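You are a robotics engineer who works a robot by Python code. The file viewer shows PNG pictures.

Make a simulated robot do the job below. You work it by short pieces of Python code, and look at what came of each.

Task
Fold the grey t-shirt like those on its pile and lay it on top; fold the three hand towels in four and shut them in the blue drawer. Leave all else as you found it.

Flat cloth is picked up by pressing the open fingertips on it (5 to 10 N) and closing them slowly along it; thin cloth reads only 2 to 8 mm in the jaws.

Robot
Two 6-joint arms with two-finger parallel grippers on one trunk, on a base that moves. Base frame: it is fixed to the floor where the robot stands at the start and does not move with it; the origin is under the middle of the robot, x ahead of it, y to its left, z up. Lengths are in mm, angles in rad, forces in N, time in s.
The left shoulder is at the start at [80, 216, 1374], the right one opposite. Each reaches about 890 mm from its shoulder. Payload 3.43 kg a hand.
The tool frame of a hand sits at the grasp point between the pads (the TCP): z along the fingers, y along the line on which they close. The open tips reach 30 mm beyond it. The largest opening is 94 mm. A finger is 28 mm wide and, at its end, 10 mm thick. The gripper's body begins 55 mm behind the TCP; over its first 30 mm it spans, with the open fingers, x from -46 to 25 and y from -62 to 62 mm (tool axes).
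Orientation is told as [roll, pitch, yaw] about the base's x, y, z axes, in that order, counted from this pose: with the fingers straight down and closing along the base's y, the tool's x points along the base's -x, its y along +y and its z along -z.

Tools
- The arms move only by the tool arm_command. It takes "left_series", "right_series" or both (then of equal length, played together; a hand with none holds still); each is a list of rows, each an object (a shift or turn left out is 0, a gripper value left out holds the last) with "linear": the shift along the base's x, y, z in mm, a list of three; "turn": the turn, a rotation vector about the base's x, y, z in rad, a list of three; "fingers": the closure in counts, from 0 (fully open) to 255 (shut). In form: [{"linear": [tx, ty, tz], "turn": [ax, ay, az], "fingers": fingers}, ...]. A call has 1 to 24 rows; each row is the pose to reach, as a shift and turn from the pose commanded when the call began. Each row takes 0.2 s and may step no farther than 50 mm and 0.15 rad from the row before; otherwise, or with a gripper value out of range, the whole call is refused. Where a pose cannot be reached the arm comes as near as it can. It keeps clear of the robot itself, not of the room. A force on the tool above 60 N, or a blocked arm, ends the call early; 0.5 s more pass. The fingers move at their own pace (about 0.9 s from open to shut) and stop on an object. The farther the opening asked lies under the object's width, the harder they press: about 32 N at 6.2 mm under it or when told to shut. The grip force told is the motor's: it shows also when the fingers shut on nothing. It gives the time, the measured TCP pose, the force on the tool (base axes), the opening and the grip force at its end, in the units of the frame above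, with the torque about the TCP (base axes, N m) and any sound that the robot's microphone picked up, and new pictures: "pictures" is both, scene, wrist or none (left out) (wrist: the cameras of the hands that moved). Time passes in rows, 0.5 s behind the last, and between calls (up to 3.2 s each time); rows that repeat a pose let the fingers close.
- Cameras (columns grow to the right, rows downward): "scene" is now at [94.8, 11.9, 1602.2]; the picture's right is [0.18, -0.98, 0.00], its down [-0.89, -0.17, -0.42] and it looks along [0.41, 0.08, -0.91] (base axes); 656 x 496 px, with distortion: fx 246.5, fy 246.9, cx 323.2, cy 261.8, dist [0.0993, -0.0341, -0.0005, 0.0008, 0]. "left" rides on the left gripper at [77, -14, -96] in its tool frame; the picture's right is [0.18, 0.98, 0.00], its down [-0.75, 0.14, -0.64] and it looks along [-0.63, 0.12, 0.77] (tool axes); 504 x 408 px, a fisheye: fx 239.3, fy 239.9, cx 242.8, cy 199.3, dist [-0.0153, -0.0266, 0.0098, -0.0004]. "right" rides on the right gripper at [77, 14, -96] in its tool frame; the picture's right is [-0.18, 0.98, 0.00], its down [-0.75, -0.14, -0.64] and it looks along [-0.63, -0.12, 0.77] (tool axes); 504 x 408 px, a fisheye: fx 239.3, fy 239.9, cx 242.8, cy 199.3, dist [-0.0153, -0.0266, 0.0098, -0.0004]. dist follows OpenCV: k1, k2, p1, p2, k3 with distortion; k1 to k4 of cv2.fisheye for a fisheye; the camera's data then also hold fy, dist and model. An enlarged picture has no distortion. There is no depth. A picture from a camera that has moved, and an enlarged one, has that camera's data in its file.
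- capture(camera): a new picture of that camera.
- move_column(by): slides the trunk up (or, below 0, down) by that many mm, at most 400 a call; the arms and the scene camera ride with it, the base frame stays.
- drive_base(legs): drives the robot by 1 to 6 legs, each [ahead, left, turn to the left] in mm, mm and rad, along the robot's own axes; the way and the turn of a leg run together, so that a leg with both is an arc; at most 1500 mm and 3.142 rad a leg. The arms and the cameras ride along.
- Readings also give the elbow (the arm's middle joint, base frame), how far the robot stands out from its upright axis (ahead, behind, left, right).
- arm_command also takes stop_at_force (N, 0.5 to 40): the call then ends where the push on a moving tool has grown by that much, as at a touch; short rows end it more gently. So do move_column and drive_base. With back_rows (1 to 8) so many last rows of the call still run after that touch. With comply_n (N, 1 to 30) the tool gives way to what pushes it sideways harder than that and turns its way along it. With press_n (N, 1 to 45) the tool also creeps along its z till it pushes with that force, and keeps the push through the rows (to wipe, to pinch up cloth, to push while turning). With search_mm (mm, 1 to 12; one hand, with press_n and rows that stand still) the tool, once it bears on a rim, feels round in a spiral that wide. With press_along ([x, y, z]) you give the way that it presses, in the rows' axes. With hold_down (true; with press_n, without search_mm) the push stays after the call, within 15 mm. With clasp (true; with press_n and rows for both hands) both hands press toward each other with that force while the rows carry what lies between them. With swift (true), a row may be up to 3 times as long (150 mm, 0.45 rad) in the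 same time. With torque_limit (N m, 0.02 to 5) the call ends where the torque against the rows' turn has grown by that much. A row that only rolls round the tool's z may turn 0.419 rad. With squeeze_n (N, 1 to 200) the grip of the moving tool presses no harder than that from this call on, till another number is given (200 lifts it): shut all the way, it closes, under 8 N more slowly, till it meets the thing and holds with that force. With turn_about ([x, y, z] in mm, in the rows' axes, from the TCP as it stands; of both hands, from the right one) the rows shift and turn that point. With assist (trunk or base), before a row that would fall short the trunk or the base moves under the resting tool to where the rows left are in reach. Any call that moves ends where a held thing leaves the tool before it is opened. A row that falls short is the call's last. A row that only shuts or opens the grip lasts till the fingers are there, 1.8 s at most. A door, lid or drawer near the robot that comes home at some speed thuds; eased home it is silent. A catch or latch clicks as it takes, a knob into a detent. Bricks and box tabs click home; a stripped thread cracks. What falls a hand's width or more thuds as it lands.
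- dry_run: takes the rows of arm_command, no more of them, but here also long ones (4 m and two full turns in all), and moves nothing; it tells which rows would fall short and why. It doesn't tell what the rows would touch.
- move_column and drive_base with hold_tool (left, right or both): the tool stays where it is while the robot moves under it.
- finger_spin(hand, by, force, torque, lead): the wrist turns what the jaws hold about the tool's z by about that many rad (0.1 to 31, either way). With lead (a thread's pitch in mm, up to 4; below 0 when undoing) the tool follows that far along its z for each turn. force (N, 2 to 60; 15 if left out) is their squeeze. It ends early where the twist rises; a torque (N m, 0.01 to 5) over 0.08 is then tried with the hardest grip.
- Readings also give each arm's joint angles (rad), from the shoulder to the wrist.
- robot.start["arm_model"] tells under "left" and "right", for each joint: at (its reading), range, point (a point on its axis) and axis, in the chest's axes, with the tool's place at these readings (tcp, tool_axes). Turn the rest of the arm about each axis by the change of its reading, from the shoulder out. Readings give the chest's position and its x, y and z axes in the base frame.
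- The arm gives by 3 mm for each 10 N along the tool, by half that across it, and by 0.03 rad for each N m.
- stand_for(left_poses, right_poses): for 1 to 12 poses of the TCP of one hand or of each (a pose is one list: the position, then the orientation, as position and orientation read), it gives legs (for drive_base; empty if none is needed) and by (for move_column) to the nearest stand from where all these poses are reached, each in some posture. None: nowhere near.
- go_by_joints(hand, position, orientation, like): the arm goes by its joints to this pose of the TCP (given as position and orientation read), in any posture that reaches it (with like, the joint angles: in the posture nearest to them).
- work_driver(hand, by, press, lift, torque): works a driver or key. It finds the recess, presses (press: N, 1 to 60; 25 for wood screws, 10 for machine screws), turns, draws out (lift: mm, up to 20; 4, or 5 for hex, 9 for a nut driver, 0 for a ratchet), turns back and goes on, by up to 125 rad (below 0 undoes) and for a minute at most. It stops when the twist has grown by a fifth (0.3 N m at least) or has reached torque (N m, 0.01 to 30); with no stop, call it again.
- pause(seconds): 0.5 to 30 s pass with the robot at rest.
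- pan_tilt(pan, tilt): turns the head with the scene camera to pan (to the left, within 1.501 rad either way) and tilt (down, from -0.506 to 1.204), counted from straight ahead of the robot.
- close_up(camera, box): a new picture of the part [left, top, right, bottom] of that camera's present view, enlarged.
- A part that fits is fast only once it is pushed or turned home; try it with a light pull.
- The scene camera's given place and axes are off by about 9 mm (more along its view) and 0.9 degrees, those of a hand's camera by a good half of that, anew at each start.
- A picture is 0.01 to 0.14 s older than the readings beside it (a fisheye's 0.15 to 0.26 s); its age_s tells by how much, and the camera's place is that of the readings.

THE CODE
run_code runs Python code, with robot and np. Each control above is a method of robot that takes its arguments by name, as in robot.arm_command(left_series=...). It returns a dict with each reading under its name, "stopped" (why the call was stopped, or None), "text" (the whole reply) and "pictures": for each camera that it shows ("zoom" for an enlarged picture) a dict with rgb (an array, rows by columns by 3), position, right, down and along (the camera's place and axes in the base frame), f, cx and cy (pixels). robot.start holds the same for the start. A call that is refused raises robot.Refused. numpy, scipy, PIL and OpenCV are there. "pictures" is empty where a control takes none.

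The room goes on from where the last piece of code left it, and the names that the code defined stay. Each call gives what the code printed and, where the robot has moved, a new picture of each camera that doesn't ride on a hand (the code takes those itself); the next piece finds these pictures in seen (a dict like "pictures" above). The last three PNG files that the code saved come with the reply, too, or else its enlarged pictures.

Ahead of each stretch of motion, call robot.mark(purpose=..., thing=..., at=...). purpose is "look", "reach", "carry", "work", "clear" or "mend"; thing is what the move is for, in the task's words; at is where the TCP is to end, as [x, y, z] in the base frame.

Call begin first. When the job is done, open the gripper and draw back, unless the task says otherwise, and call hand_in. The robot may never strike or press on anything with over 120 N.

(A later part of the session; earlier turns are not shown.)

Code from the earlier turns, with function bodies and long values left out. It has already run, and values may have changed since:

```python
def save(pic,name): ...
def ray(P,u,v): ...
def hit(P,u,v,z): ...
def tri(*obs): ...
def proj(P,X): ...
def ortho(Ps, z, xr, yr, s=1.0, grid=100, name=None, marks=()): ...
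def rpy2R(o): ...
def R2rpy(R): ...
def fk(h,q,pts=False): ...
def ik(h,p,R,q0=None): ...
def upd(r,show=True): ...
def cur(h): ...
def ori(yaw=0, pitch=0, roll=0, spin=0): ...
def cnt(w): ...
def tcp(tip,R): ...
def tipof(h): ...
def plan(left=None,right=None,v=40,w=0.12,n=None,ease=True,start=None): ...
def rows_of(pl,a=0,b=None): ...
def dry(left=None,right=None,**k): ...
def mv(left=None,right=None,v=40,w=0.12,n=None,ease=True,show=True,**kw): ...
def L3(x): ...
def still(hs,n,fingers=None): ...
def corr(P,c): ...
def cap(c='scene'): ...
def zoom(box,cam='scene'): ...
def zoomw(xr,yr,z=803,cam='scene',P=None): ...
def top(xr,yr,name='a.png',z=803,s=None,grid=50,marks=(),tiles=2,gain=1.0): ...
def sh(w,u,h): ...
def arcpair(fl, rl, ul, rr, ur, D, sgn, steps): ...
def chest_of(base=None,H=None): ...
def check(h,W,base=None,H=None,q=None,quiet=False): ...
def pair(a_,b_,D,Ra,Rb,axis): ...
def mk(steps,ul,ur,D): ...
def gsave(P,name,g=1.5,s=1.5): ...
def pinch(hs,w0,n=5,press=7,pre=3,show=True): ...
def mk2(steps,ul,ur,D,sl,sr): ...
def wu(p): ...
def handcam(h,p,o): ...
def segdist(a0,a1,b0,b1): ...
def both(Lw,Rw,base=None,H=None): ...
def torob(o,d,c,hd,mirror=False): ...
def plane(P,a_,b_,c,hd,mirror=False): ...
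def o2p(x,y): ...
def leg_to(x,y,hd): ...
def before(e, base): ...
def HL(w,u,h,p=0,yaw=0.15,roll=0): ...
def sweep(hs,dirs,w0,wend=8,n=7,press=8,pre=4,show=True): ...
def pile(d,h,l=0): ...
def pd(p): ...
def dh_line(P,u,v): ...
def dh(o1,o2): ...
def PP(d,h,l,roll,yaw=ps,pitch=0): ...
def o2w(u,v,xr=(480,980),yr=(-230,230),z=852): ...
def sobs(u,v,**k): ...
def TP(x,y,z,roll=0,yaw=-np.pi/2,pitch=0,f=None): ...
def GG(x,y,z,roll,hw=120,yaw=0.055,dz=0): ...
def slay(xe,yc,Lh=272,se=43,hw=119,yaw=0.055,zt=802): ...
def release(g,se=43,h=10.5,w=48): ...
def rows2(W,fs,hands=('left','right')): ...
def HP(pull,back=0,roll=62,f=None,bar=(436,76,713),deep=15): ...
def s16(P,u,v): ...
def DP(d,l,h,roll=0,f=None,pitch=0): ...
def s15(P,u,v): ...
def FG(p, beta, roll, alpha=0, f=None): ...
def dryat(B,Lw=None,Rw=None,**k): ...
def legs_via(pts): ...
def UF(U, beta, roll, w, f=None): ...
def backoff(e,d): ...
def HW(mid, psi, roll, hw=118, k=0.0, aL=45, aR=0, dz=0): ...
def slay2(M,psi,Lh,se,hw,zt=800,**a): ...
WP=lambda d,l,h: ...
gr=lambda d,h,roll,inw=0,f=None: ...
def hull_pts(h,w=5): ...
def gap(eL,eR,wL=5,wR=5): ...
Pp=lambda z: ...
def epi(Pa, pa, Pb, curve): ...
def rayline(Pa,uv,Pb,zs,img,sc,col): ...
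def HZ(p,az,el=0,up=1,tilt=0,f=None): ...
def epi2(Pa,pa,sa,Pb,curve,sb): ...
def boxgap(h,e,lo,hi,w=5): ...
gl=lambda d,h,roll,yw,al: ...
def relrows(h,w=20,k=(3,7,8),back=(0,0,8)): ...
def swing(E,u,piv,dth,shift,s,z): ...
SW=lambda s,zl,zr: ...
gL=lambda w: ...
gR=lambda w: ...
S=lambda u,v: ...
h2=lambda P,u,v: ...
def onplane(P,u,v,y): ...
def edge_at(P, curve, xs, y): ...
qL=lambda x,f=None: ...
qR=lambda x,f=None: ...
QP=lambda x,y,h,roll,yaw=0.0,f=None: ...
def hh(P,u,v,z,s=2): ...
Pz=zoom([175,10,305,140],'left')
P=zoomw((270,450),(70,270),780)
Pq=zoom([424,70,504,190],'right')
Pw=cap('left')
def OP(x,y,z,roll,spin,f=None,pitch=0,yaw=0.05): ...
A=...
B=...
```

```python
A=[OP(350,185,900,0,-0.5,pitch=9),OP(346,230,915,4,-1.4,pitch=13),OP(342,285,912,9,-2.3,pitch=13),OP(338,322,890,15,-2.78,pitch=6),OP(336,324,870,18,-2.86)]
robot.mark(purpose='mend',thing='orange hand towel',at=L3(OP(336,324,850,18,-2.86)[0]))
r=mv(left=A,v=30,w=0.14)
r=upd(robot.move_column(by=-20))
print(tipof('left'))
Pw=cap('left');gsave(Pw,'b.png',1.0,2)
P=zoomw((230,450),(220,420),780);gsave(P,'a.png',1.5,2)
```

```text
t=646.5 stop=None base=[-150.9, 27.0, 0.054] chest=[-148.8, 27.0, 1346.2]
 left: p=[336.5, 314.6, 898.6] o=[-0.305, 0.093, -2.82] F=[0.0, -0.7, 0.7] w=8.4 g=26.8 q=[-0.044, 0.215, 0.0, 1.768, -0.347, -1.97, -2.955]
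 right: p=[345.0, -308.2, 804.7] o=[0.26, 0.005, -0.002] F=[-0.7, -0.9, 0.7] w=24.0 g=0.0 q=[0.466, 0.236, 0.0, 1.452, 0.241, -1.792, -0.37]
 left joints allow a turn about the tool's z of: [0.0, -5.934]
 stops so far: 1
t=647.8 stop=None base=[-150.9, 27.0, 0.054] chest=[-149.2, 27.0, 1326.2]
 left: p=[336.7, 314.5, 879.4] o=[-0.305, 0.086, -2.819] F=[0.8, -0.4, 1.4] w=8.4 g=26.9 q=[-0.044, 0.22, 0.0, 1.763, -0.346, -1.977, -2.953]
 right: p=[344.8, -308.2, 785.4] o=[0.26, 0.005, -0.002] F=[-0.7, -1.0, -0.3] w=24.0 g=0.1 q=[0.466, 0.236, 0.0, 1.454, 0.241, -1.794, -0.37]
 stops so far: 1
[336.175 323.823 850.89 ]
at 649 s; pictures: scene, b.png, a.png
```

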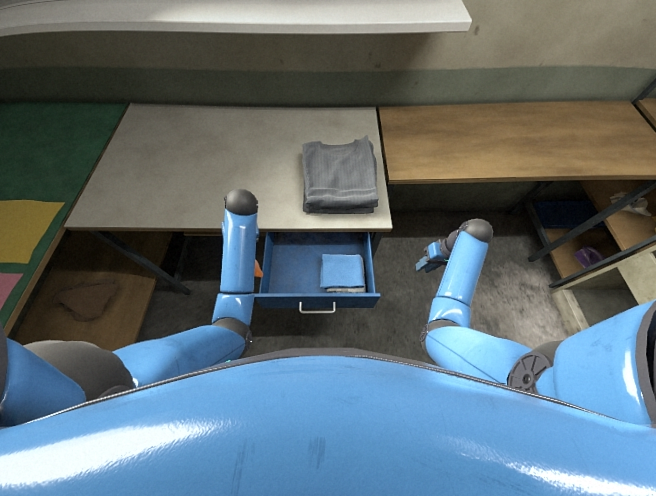

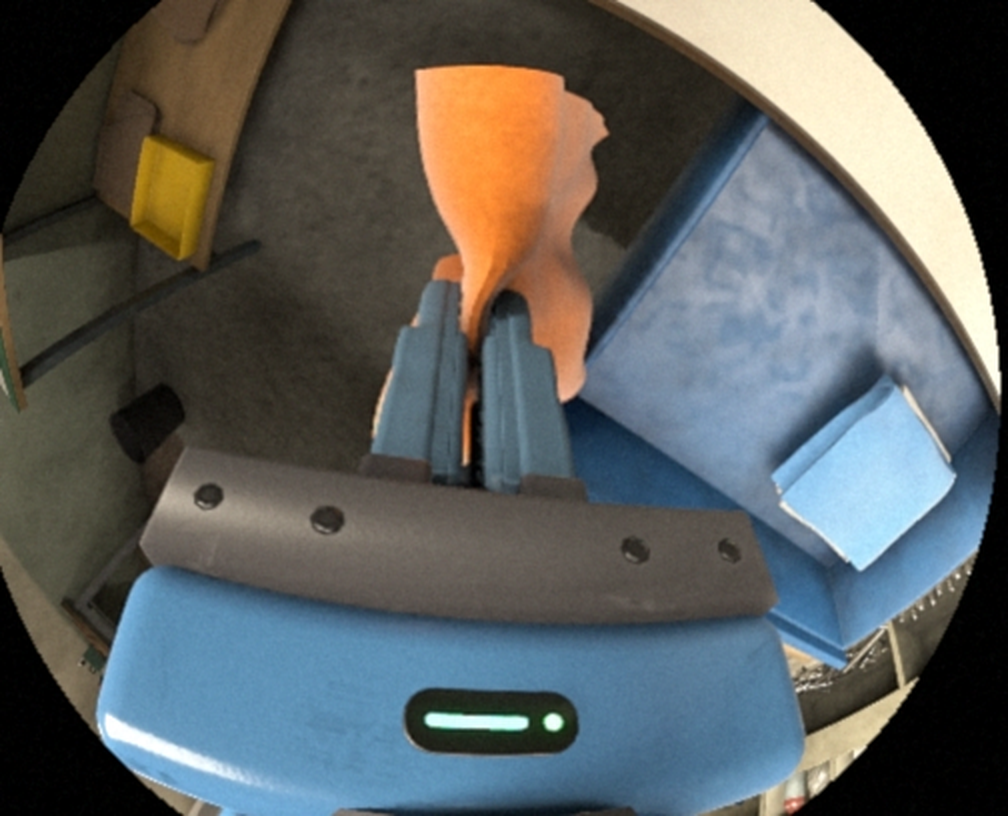

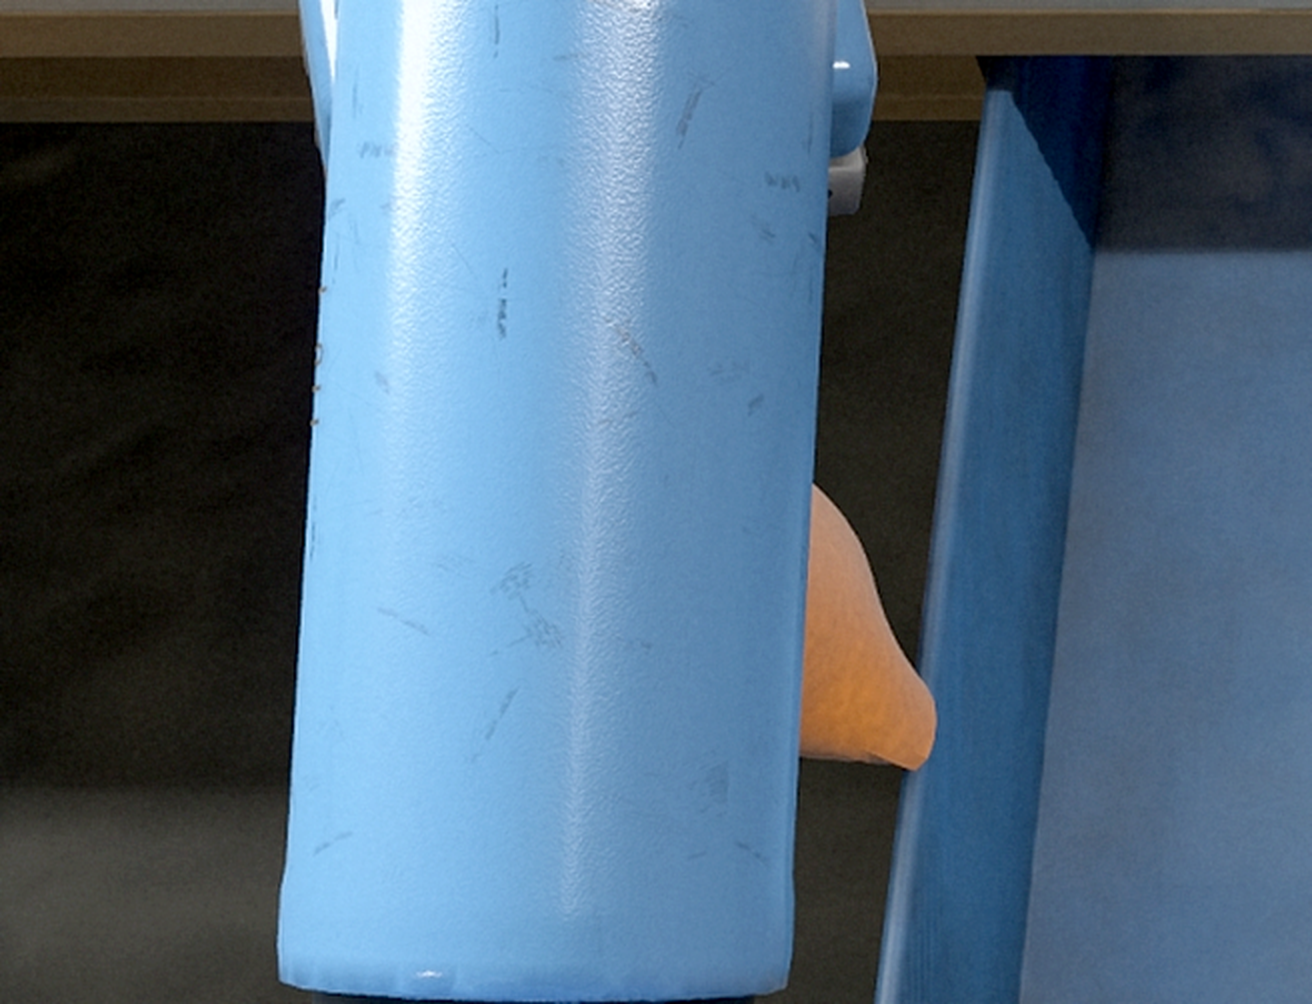

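```python
B=[OP(337,300,835,21,-2.9),OP(338,262,815,26,-2.98),OP(340,220,782,31,-3.08),OP(341,190,750,32,-3.12)]
C=[OP(341,165,720,32,-3.14),OP(340,140,694,32,-3.14),OP(339,118,672,30,-3.14)]
dry(left=B+C)
robot.mark(purpose='carry',thing='orange hand towel',at=L3(C[-1][0]))
r=mv(left=B,v=20)
print(tipof('left'))
Pw=cap('left');gsave(Pw,'b.png',1.0,2)
P=zoomw((230,450),(120,340),760);gsave(P,'a.png',1.5,2)
```

```text
9 rows: every row is in reach
t=651.4 stop=None base=[-150.9, 27.0, 0.054] chest=[-148.7, 26.7, 1326.2]
 left: p=[341.7, 173.3, 774.5] o=[-0.56, 0.01, -3.075] F=[1.9, 1.8, 1.4] w=8.4 g=26.1 q=[-0.456, 0.316, 0.0, 1.229, -0.511, -1.782, -2.719]
 right: p=[345.1, -308.4, 784.9] o=[0.26, 0.005, -0.002] F=[-0.3, -1.0, -0.3] w=24.0 g=0.0 q=[0.466, 0.236, 0.0, 1.454, 0.241, -1.792, -0.37]
 left joints allow a turn about the tool's z of: [0.175, -5.585]
 stops so far: 1
[340.893 189.217 749.084]
at 652 s; pictures: scene, b.png, a.png
```

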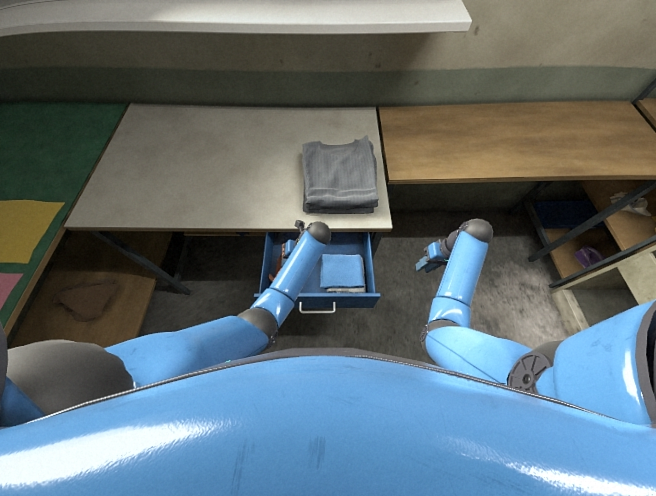

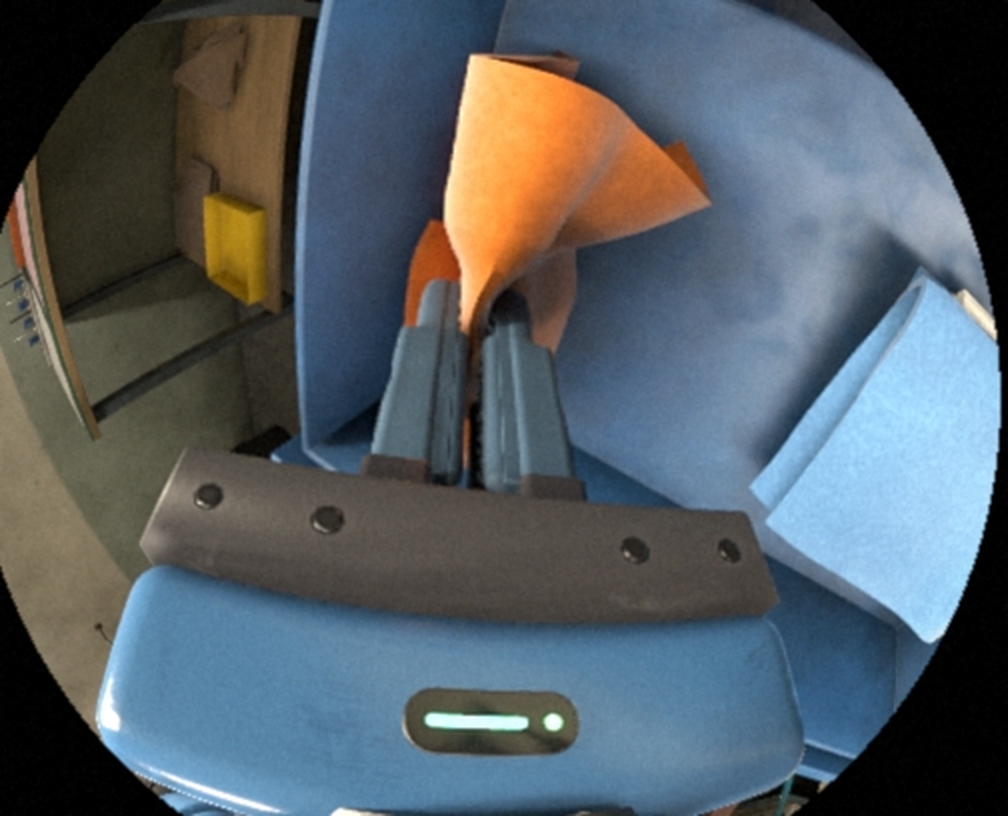

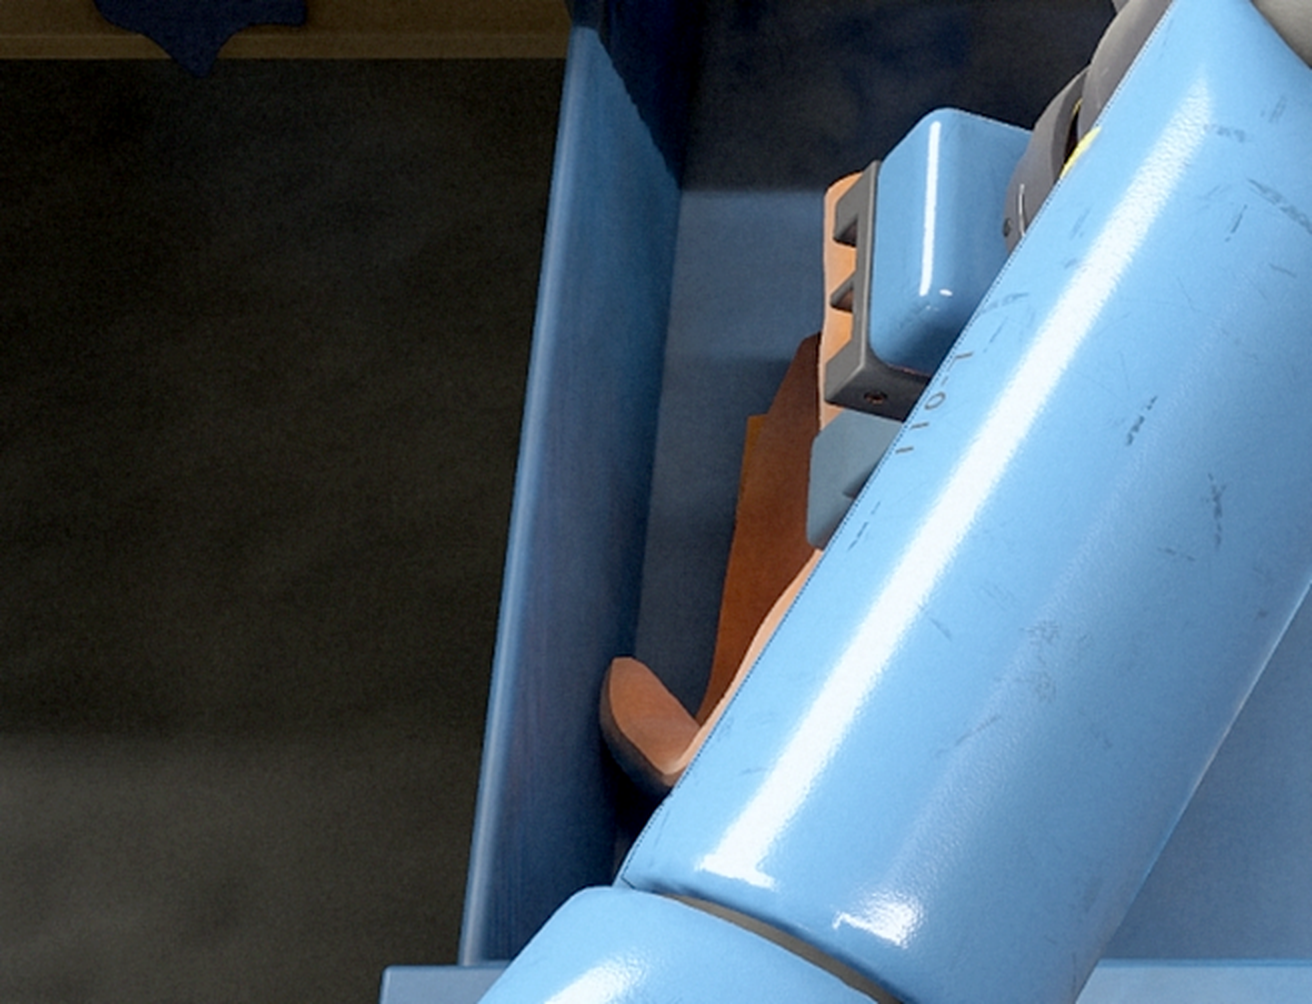

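```python
Pz=zoom([190,10,380,200],'left');gsave(Pz,'b.png',0.9,2)
print(hh(Pw,710,205,653),hh(Pw,685,143,653),hh(Pw,577,62,660),hh(Pw,575,250,653))
Pr=cap('right');gsave(Pr,'c.png',1.2,2)
```

```text
[392. 140. 653.] [412. 161. 653.] [429. 216. 660.] [342. 190. 653.]
at 652 s; pictures: b.png, c.png
```

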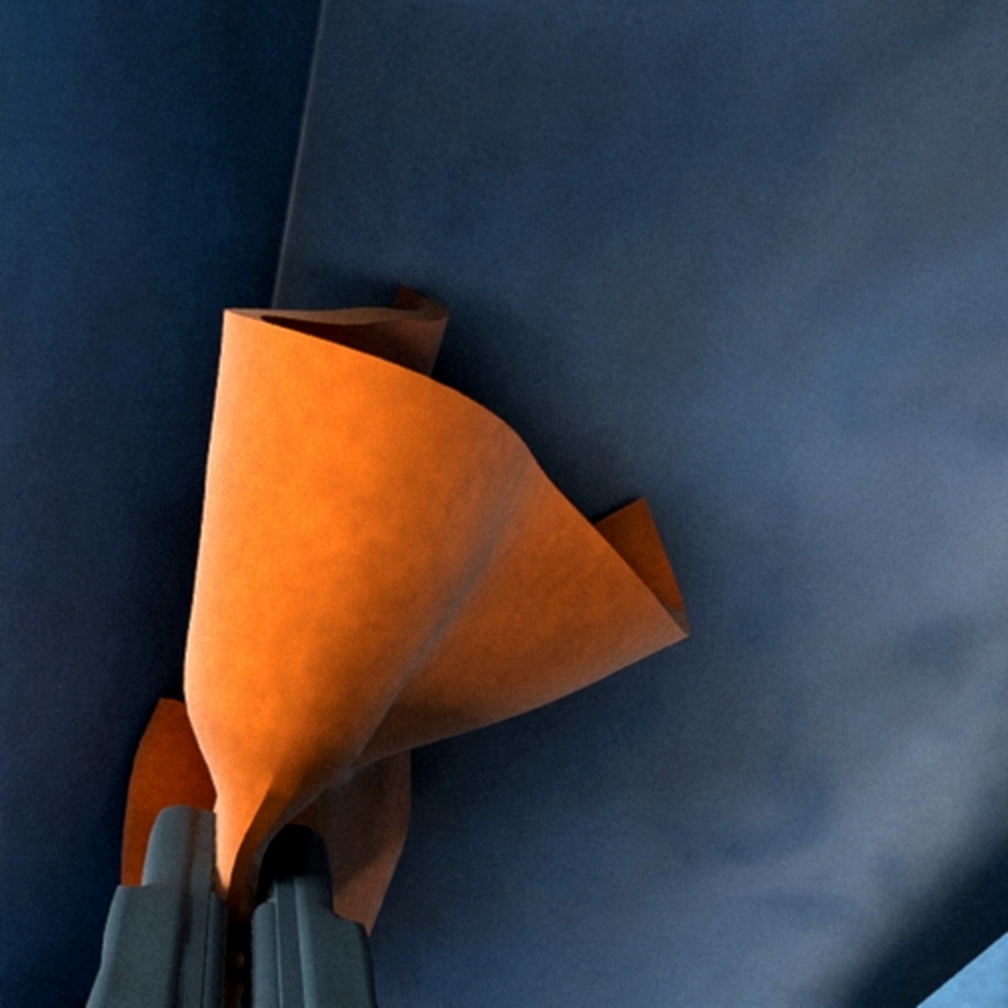

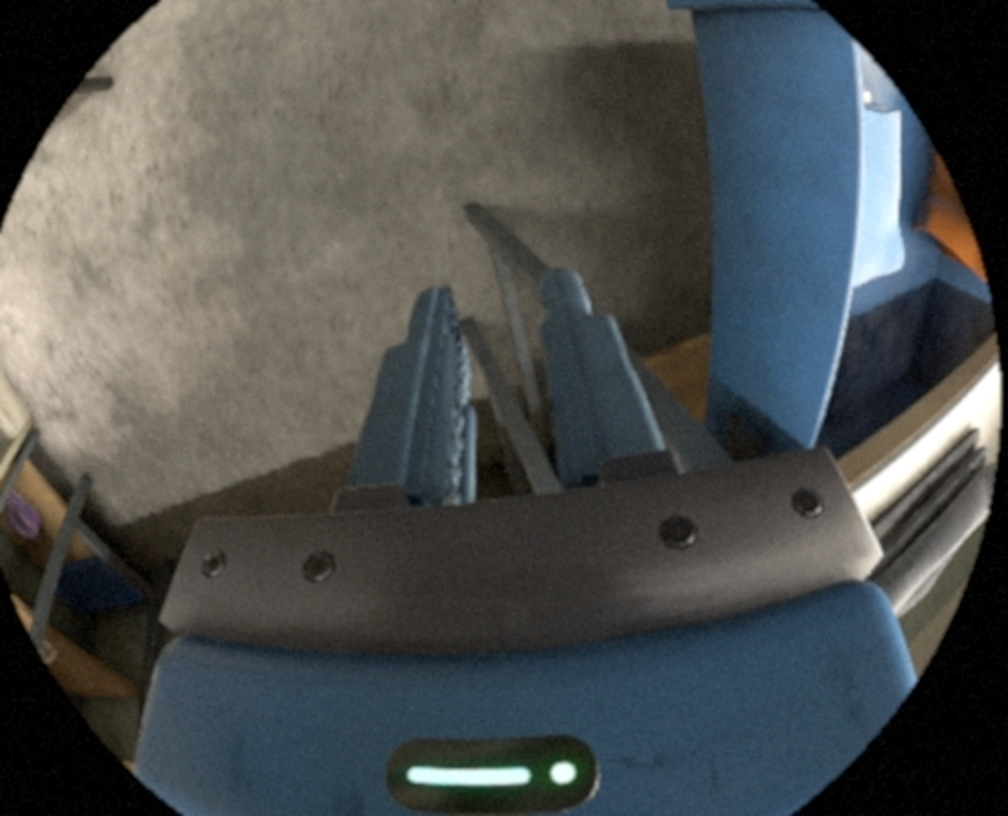

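```python
B=[OP(341,200,780,32,-3.1),OP(341,228,797,32,-3.08),OP(341,248,795,32,-3.06)]
dry(left=B)
print([boxgap('left',e,(205,258,640),(600,275,756),10) for e in B])
robot.mark(purpose='mend',thing='orange hand towel',at=L3(B[-1][0]))
r=mv(left=B,v=14)
print(tipof('left'))
Pw=cap('left');gsave(Pw,'b.png',1.0,2)
P=zoomw((230,450),(120,340),740);gsave(P,'a.png',1.5,2)
```

```text
4 rows: every row is in reach
[55, 50, 38]
t=653.8 stop=None base=[-150.9, 27.0, 0.054] chest=[-148.8, 26.9, 1326.2]
 left: p=[341.9, 232.8, 820.4] o=[-0.557, 0.045, -3.026] F=[1.2, -0.6, 0.1] w=8.4 g=26.0 q=[-0.332, 0.248, 0.0, 1.471, -0.553, -1.868, -2.861]
 right: p=[345.0, -308.3, 785.0] o=[0.26, 0.005, -0.002] F=[-0.5, -1.1, -0.2] w=24.0 g=0.0 q=[0.466, 0.236, 0.0, 1.452, 0.241, -1.792, -0.37]
 left joints allow a turn about the tool's z of: [0.0, -5.76]
 stops so far: 1
[341.209 248.686 794.96 ]
at 654 s; pictures: scene, b.png, a.png
```

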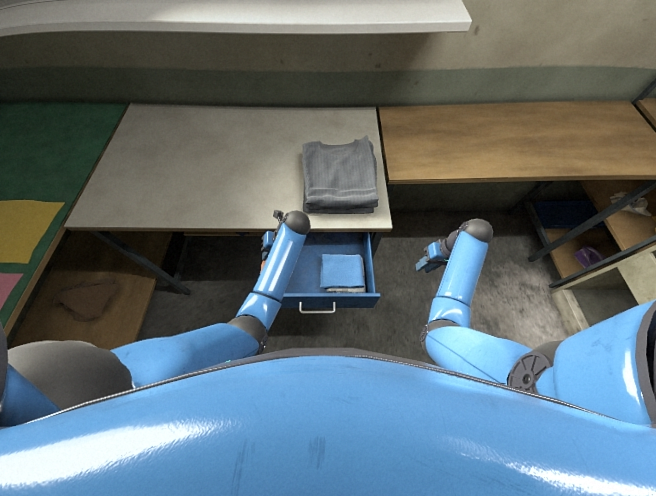

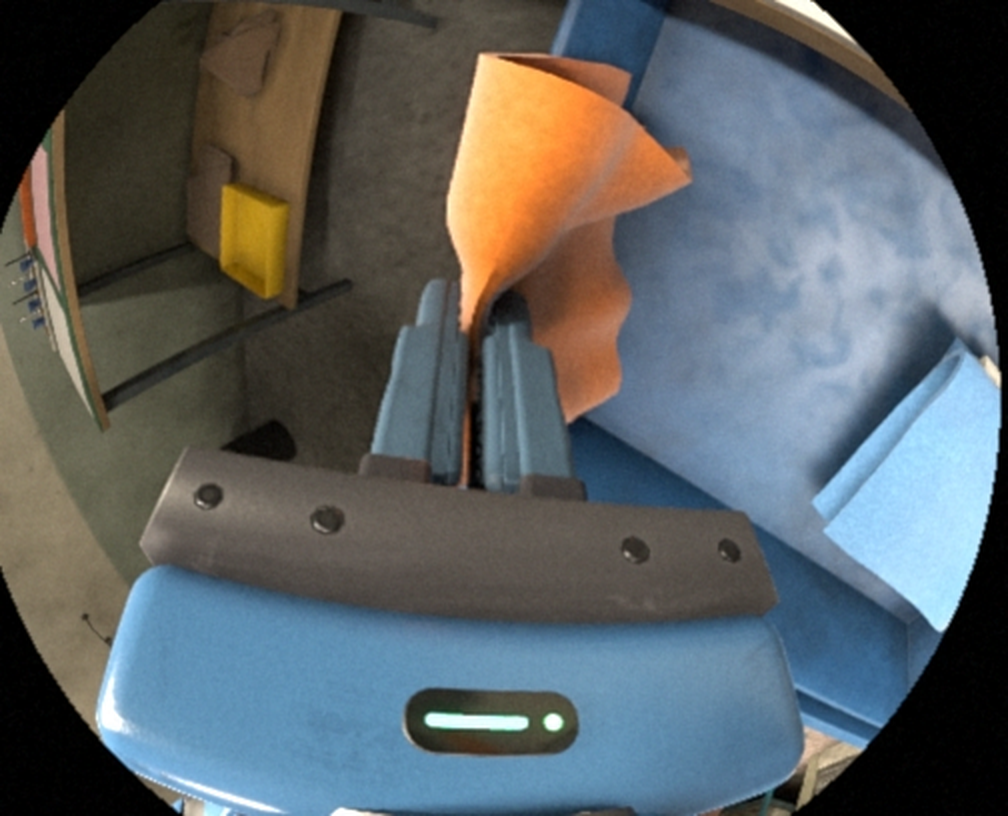

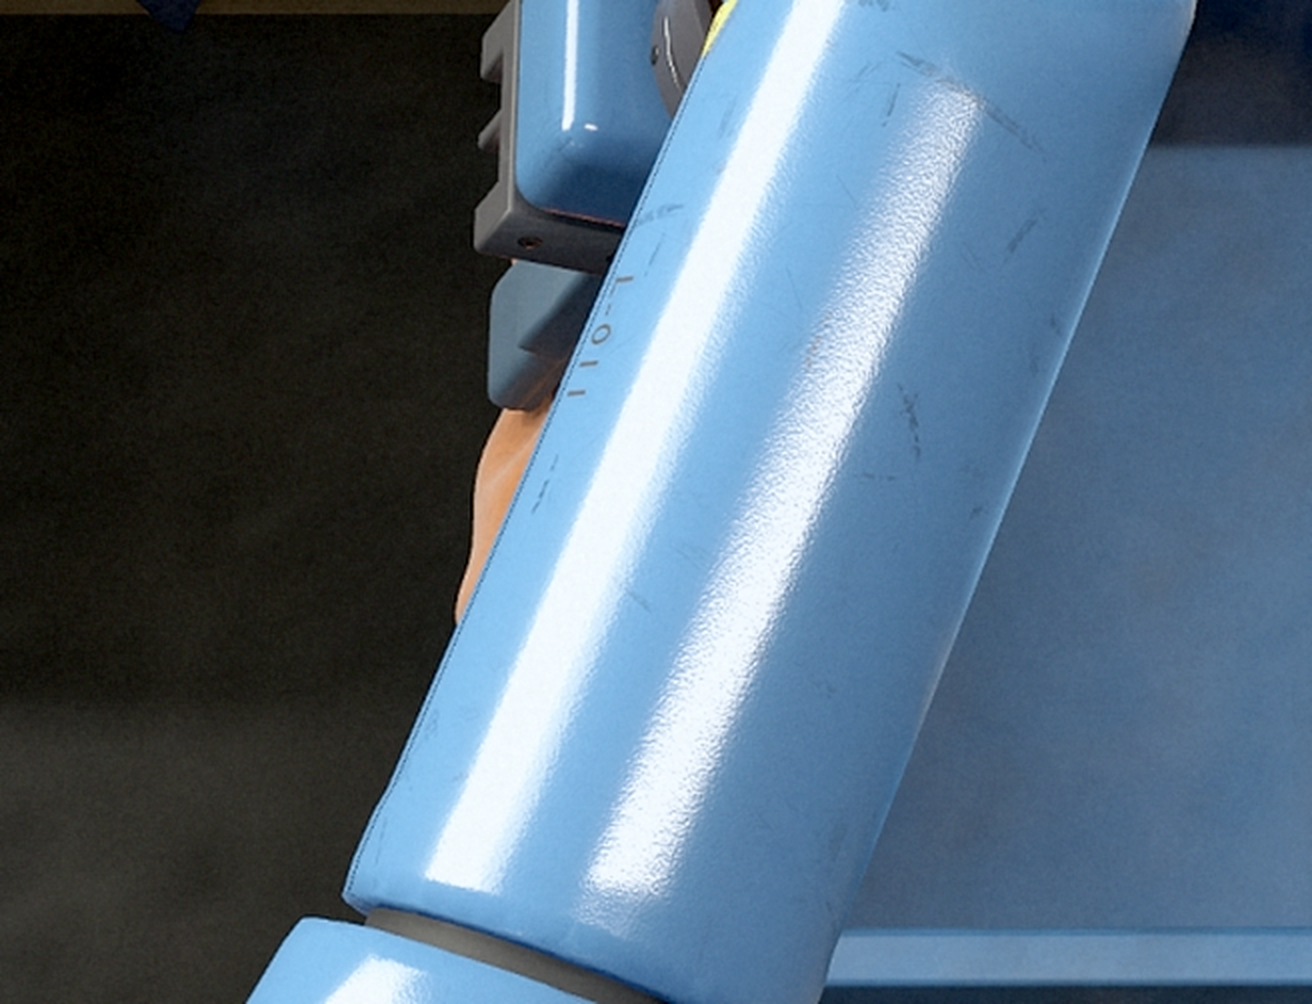

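```python
Pz=zoom([200,10,400,220],'left');gsave(Pz,'b.png',0.9,2)
for z in (665,680,700,730):
    print(z,[L3(hh(Pw,u,v,z)[:2].tolist()+[0])[:2] for u,v in [(690,180),(684,150),(630,75),(615,240),(630,300),(620,385)]])
Pr=cap('right');gsave(Pr,'c.png',1.2,2)
```

```text
665 [[400.0, 218.0], [413.0, 228.0], [438.0, 268.0], [351.0, 240.0], [325.0, 217.0], [275.0, 198.0]]
680 [[402.0, 217.0], [414.0, 226.0], [437.0, 264.0], [355.0, 237.0], [330.0, 216.0], [284.0, 197.0]]
700 [[403.0, 215.0], [414.0, 223.0], [436.0, 258.0], [360.0, 233.0], [338.0, 214.0], [295.0, 197.0]]
730 [[406.0, 212.0], [415.0, 219.0], [434.0, 249.0], [369.0, 228.0], [350.0, 211.0], [313.0, 197.0]]
at 654 s; pictures: b.png, c.png
```

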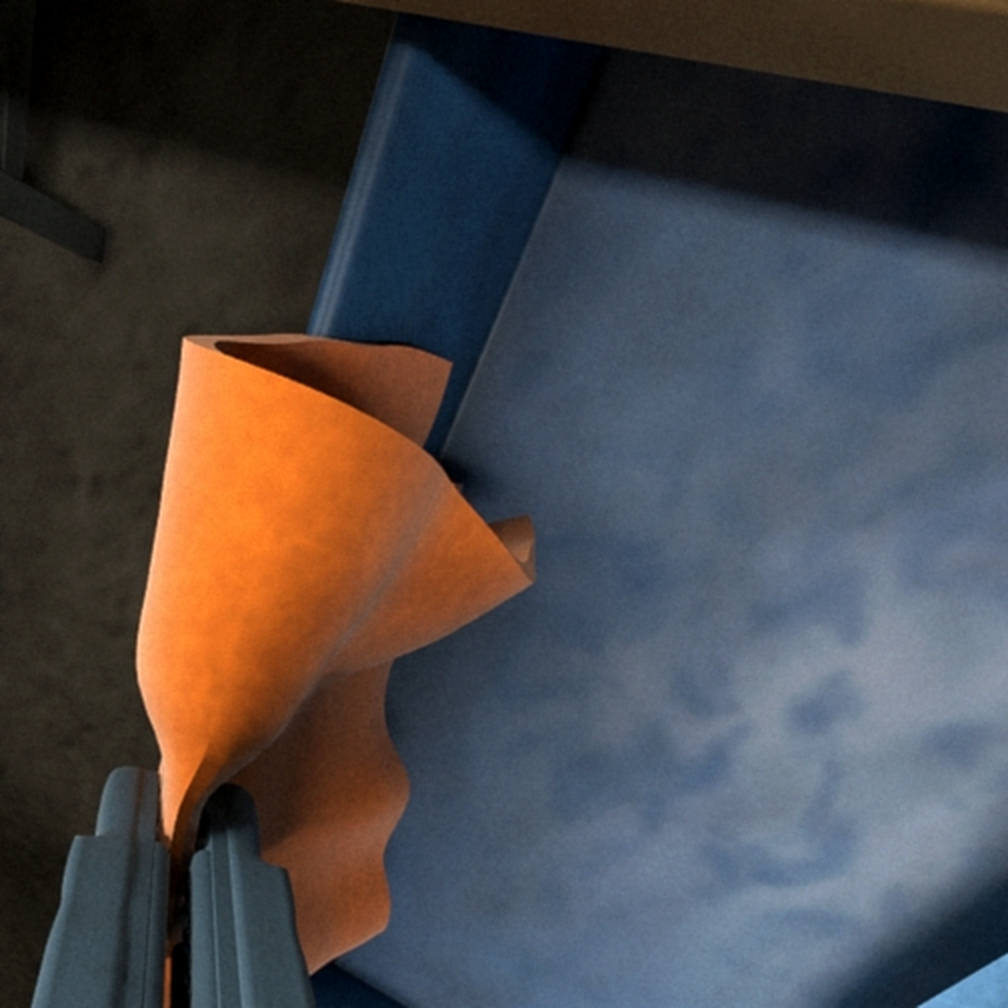

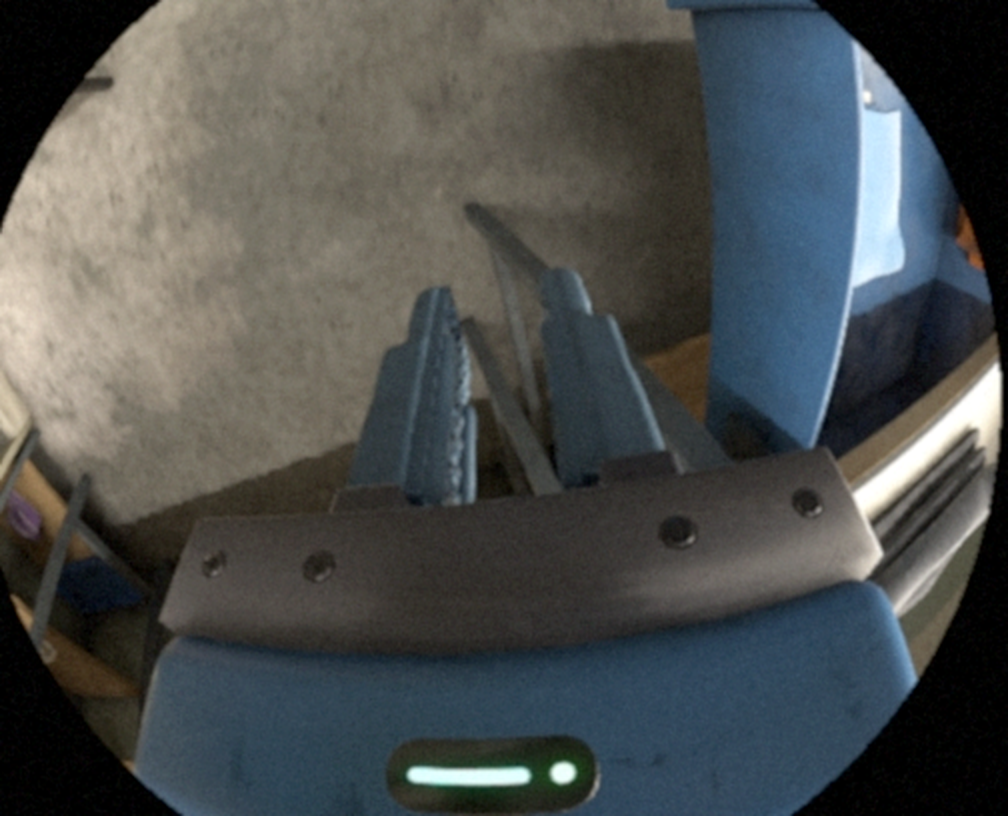

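```python
B=[OP(341,242,774,32,-3.08),OP(341,205,762,32,-3.12),OP(341,165,746,32,-3.14),OP(341,135,727,30,-3.14)]
dry(left=B)
print([boxgap('left',e,(205,258,640),(600,275,756),10) for e in B],[boxgap('left',e,(468,-200,775),(900,900,801),10) for e in B])
robot.mark(purpose='carry',thing='orange hand towel',at=L3(OP(340,98,674,22,-3.14)[0]))
r=mv(left=B,v=18)
print(tipof('left'))
Pw=cap('left');gsave(Pw,'b.png',1.0,2)
P=zoomw((230,450),(70,290),700);gsave(P,'a.png',1.5,2)
```

```text
5 rows: every row is in reach
[23, 42, 80, 109] [76, 63, 48, 35]
t=656.3 stop=None base=[-150.9, 27.0, 0.054] chest=[-148.8, 26.7, 1326.2]
 left: p=[341.4, 119.5, 753.2] o=[-0.525, 0.005, -3.087] F=[1.1, 0.9, 1.0] w=8.4 g=26.8 q=[-0.546, 0.394, 0.0, 1.054, -0.45, -1.723, -2.599]
 right: p=[345.1, -308.4, 784.9] o=[0.26, 0.005, -0.002] F=[-0.5, -1.1, -0.2] w=24.0 g=0.0 q=[0.466, 0.236, 0.0, 1.452, 0.241, -1.792, -0.37]
 left joints allow a turn about the tool's z of: [0.349, -5.585]
 stops so far: 1
[340.709 134.521 727.241]
at 656 s; pictures: scene, b.png, a.png
```

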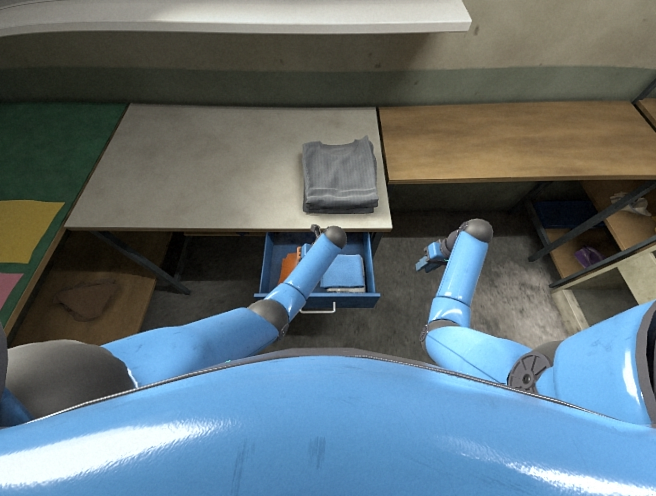

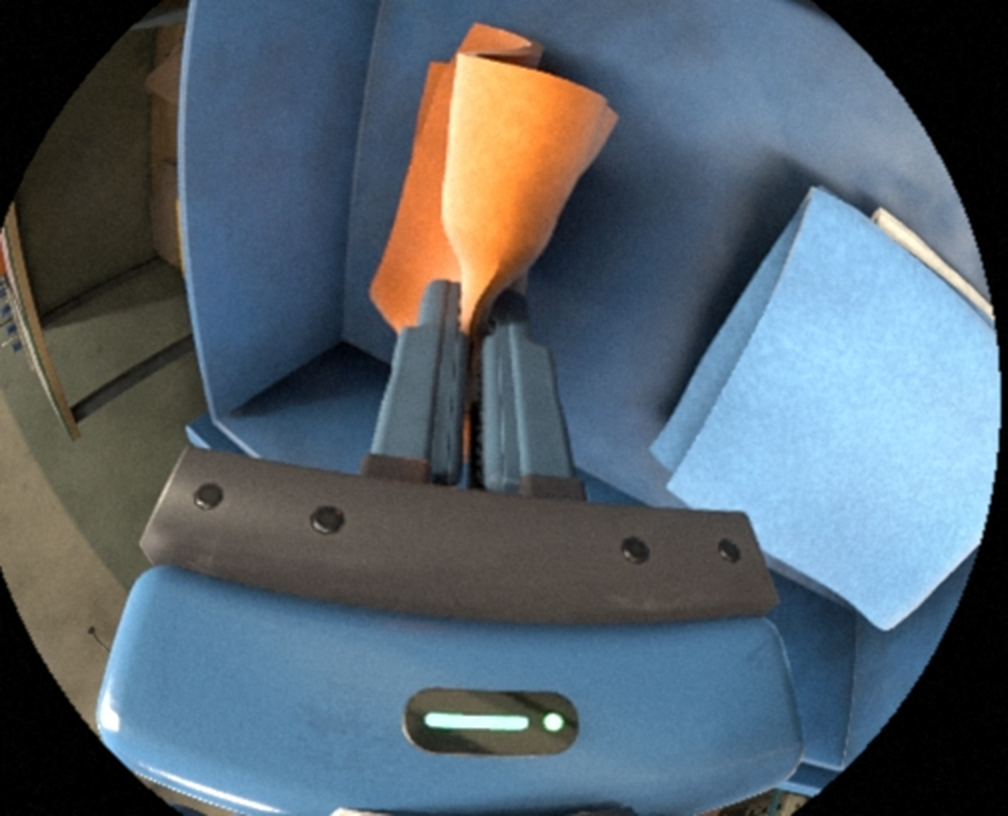

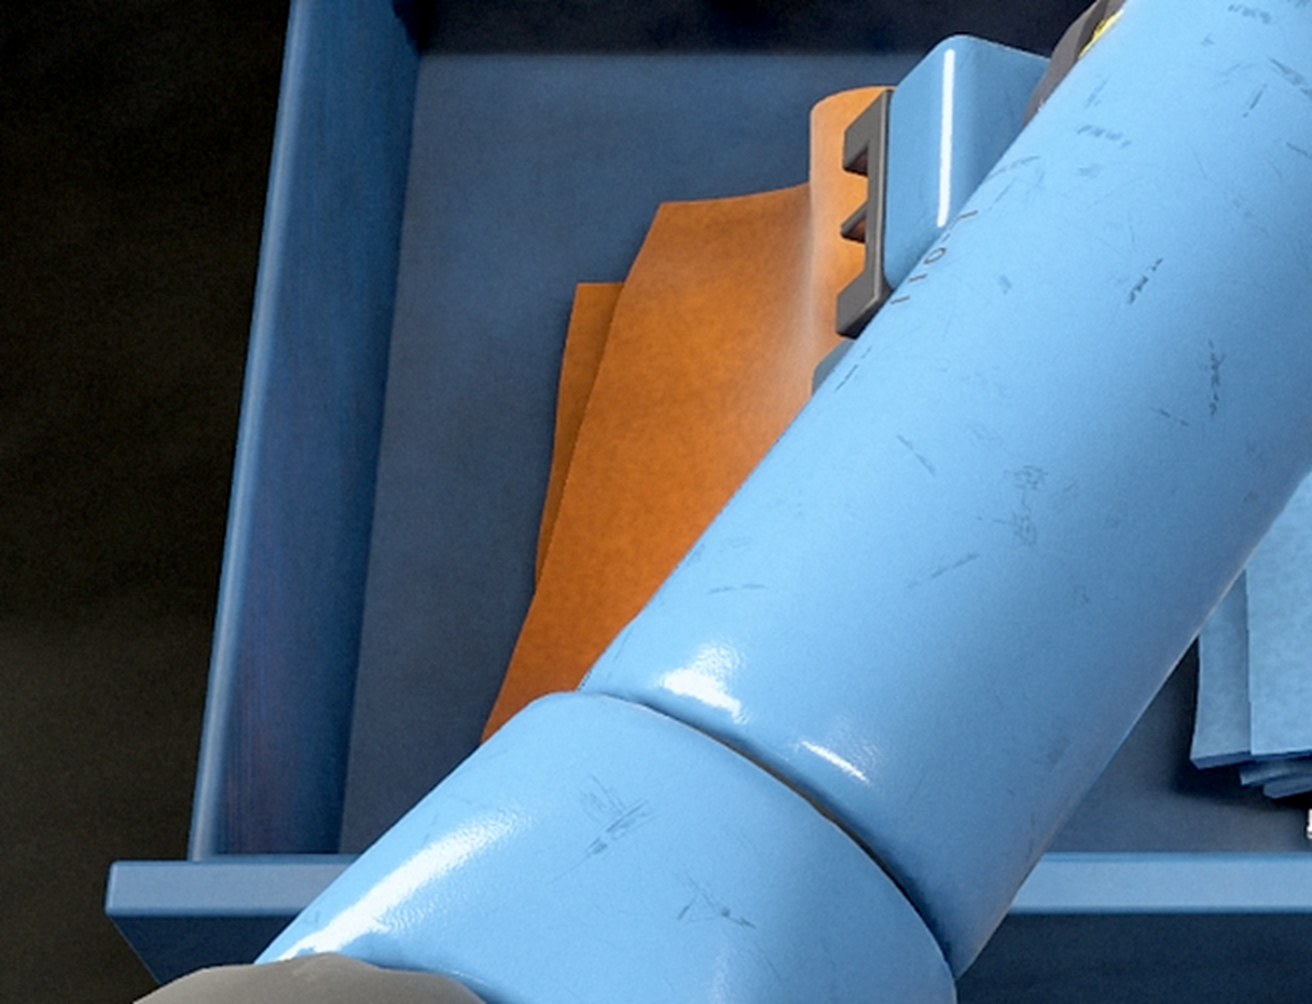

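```python
Pz=zoom([195,0,325,130],'left');gsave(Pz,'b.png',0.9,2)
print('L1',hh(P,660,203,665),'L2',hh(P,577,284,660),'near',hh(P,485,740,665))
print('L1',hh(Pw,476,23,665),'L2',hh(Pw,430,63,660),'heel',hh(Pw,618,117,660),'near',hh(Pw,370,297,665))
```

```text
L1 [431. 200. 665.] L2 [410. 219. 660.] near [286. 225. 665.]
L1 [436. 194. 665.] L2 [413. 216. 660.] heel [412. 126. 660.] near [282. 223. 665.]
at 656 s; pictures: b.png
```

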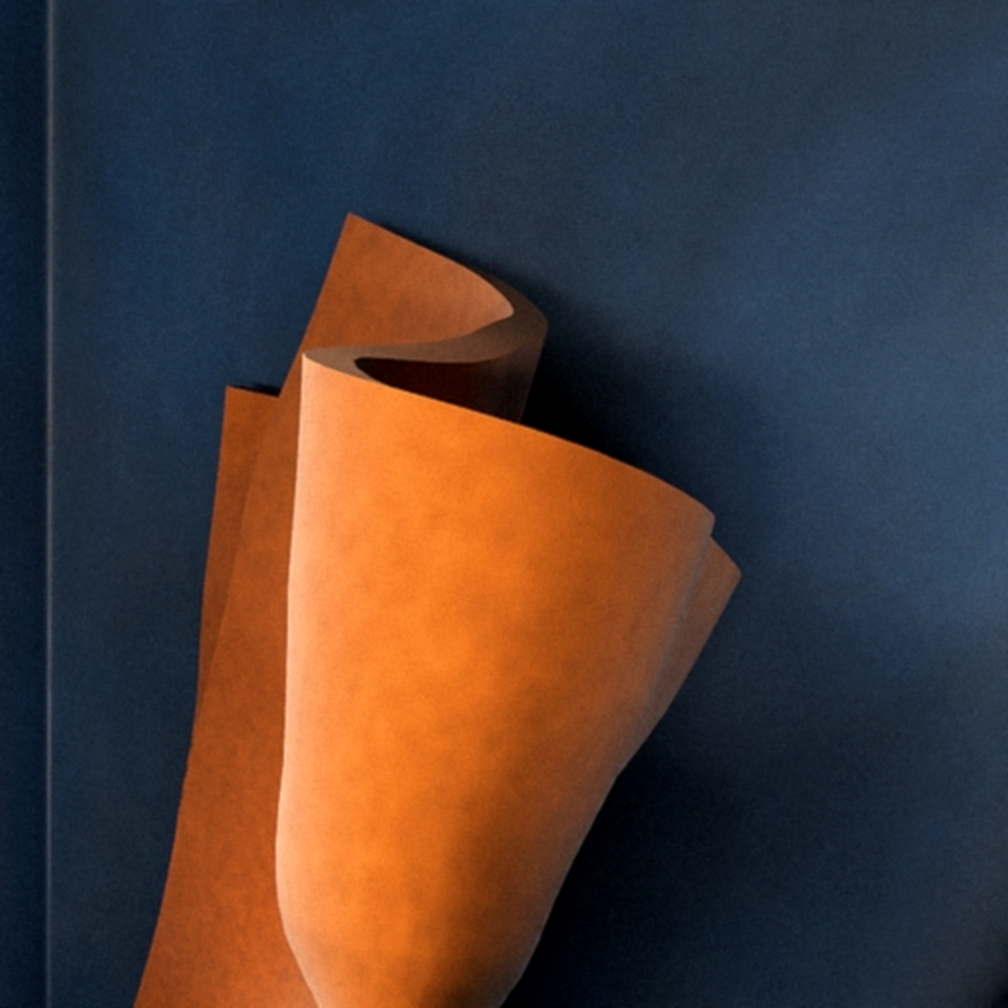

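```python
C=[OP(340,116,710,30,-3.15),OP(339,101,692,28,-3.17),OP(339,93,674,26,-3.17)]
dry(left=C)
print([boxgap('left',e,(280,-112,650),(425,60,699),9) for e in C],[boxgap('left',e,(468,-200,775),(900,900,801),10) for e in C])
r=mv(left=C,v=14)
print(tipof('left'))
Pw=cap('left');gsave(Pw,'b.png',1.0,2)
P=zoomw((230,450),(40,270),680);gsave(P,'a.png',1.5,2)
```

```text
4 rows: every row is in reach
[30, 8, 0] [28, 28, 28]
t=658.4 stop=None base=[-150.9, 27.0, 0.054] chest=[-149.0, 26.8, 1326.2]
 left: p=[339.8, 80.5, 701.7] o=[-0.454, -0.014, -3.117] F=[0.7, 0.1, 0.7] w=8.4 g=26.7 q=[-0.595, 0.511, 0.0, 0.714, -0.374, -1.497, -2.501]
 right: p=[344.9, -308.4, 785.0] o=[0.26, 0.005, -0.002] F=[-0.6, -1.0, -0.2] w=24.0 g=0.1 q=[0.466, 0.236, 0.0, 1.452, 0.241, -1.792, -0.37]
 left joints allow a turn about the tool's z of: [0.349, -5.411]
 stops so far: 1
[339.099  93.644 674.742]
at 658 s; pictures: scene, b.png, a.png
```

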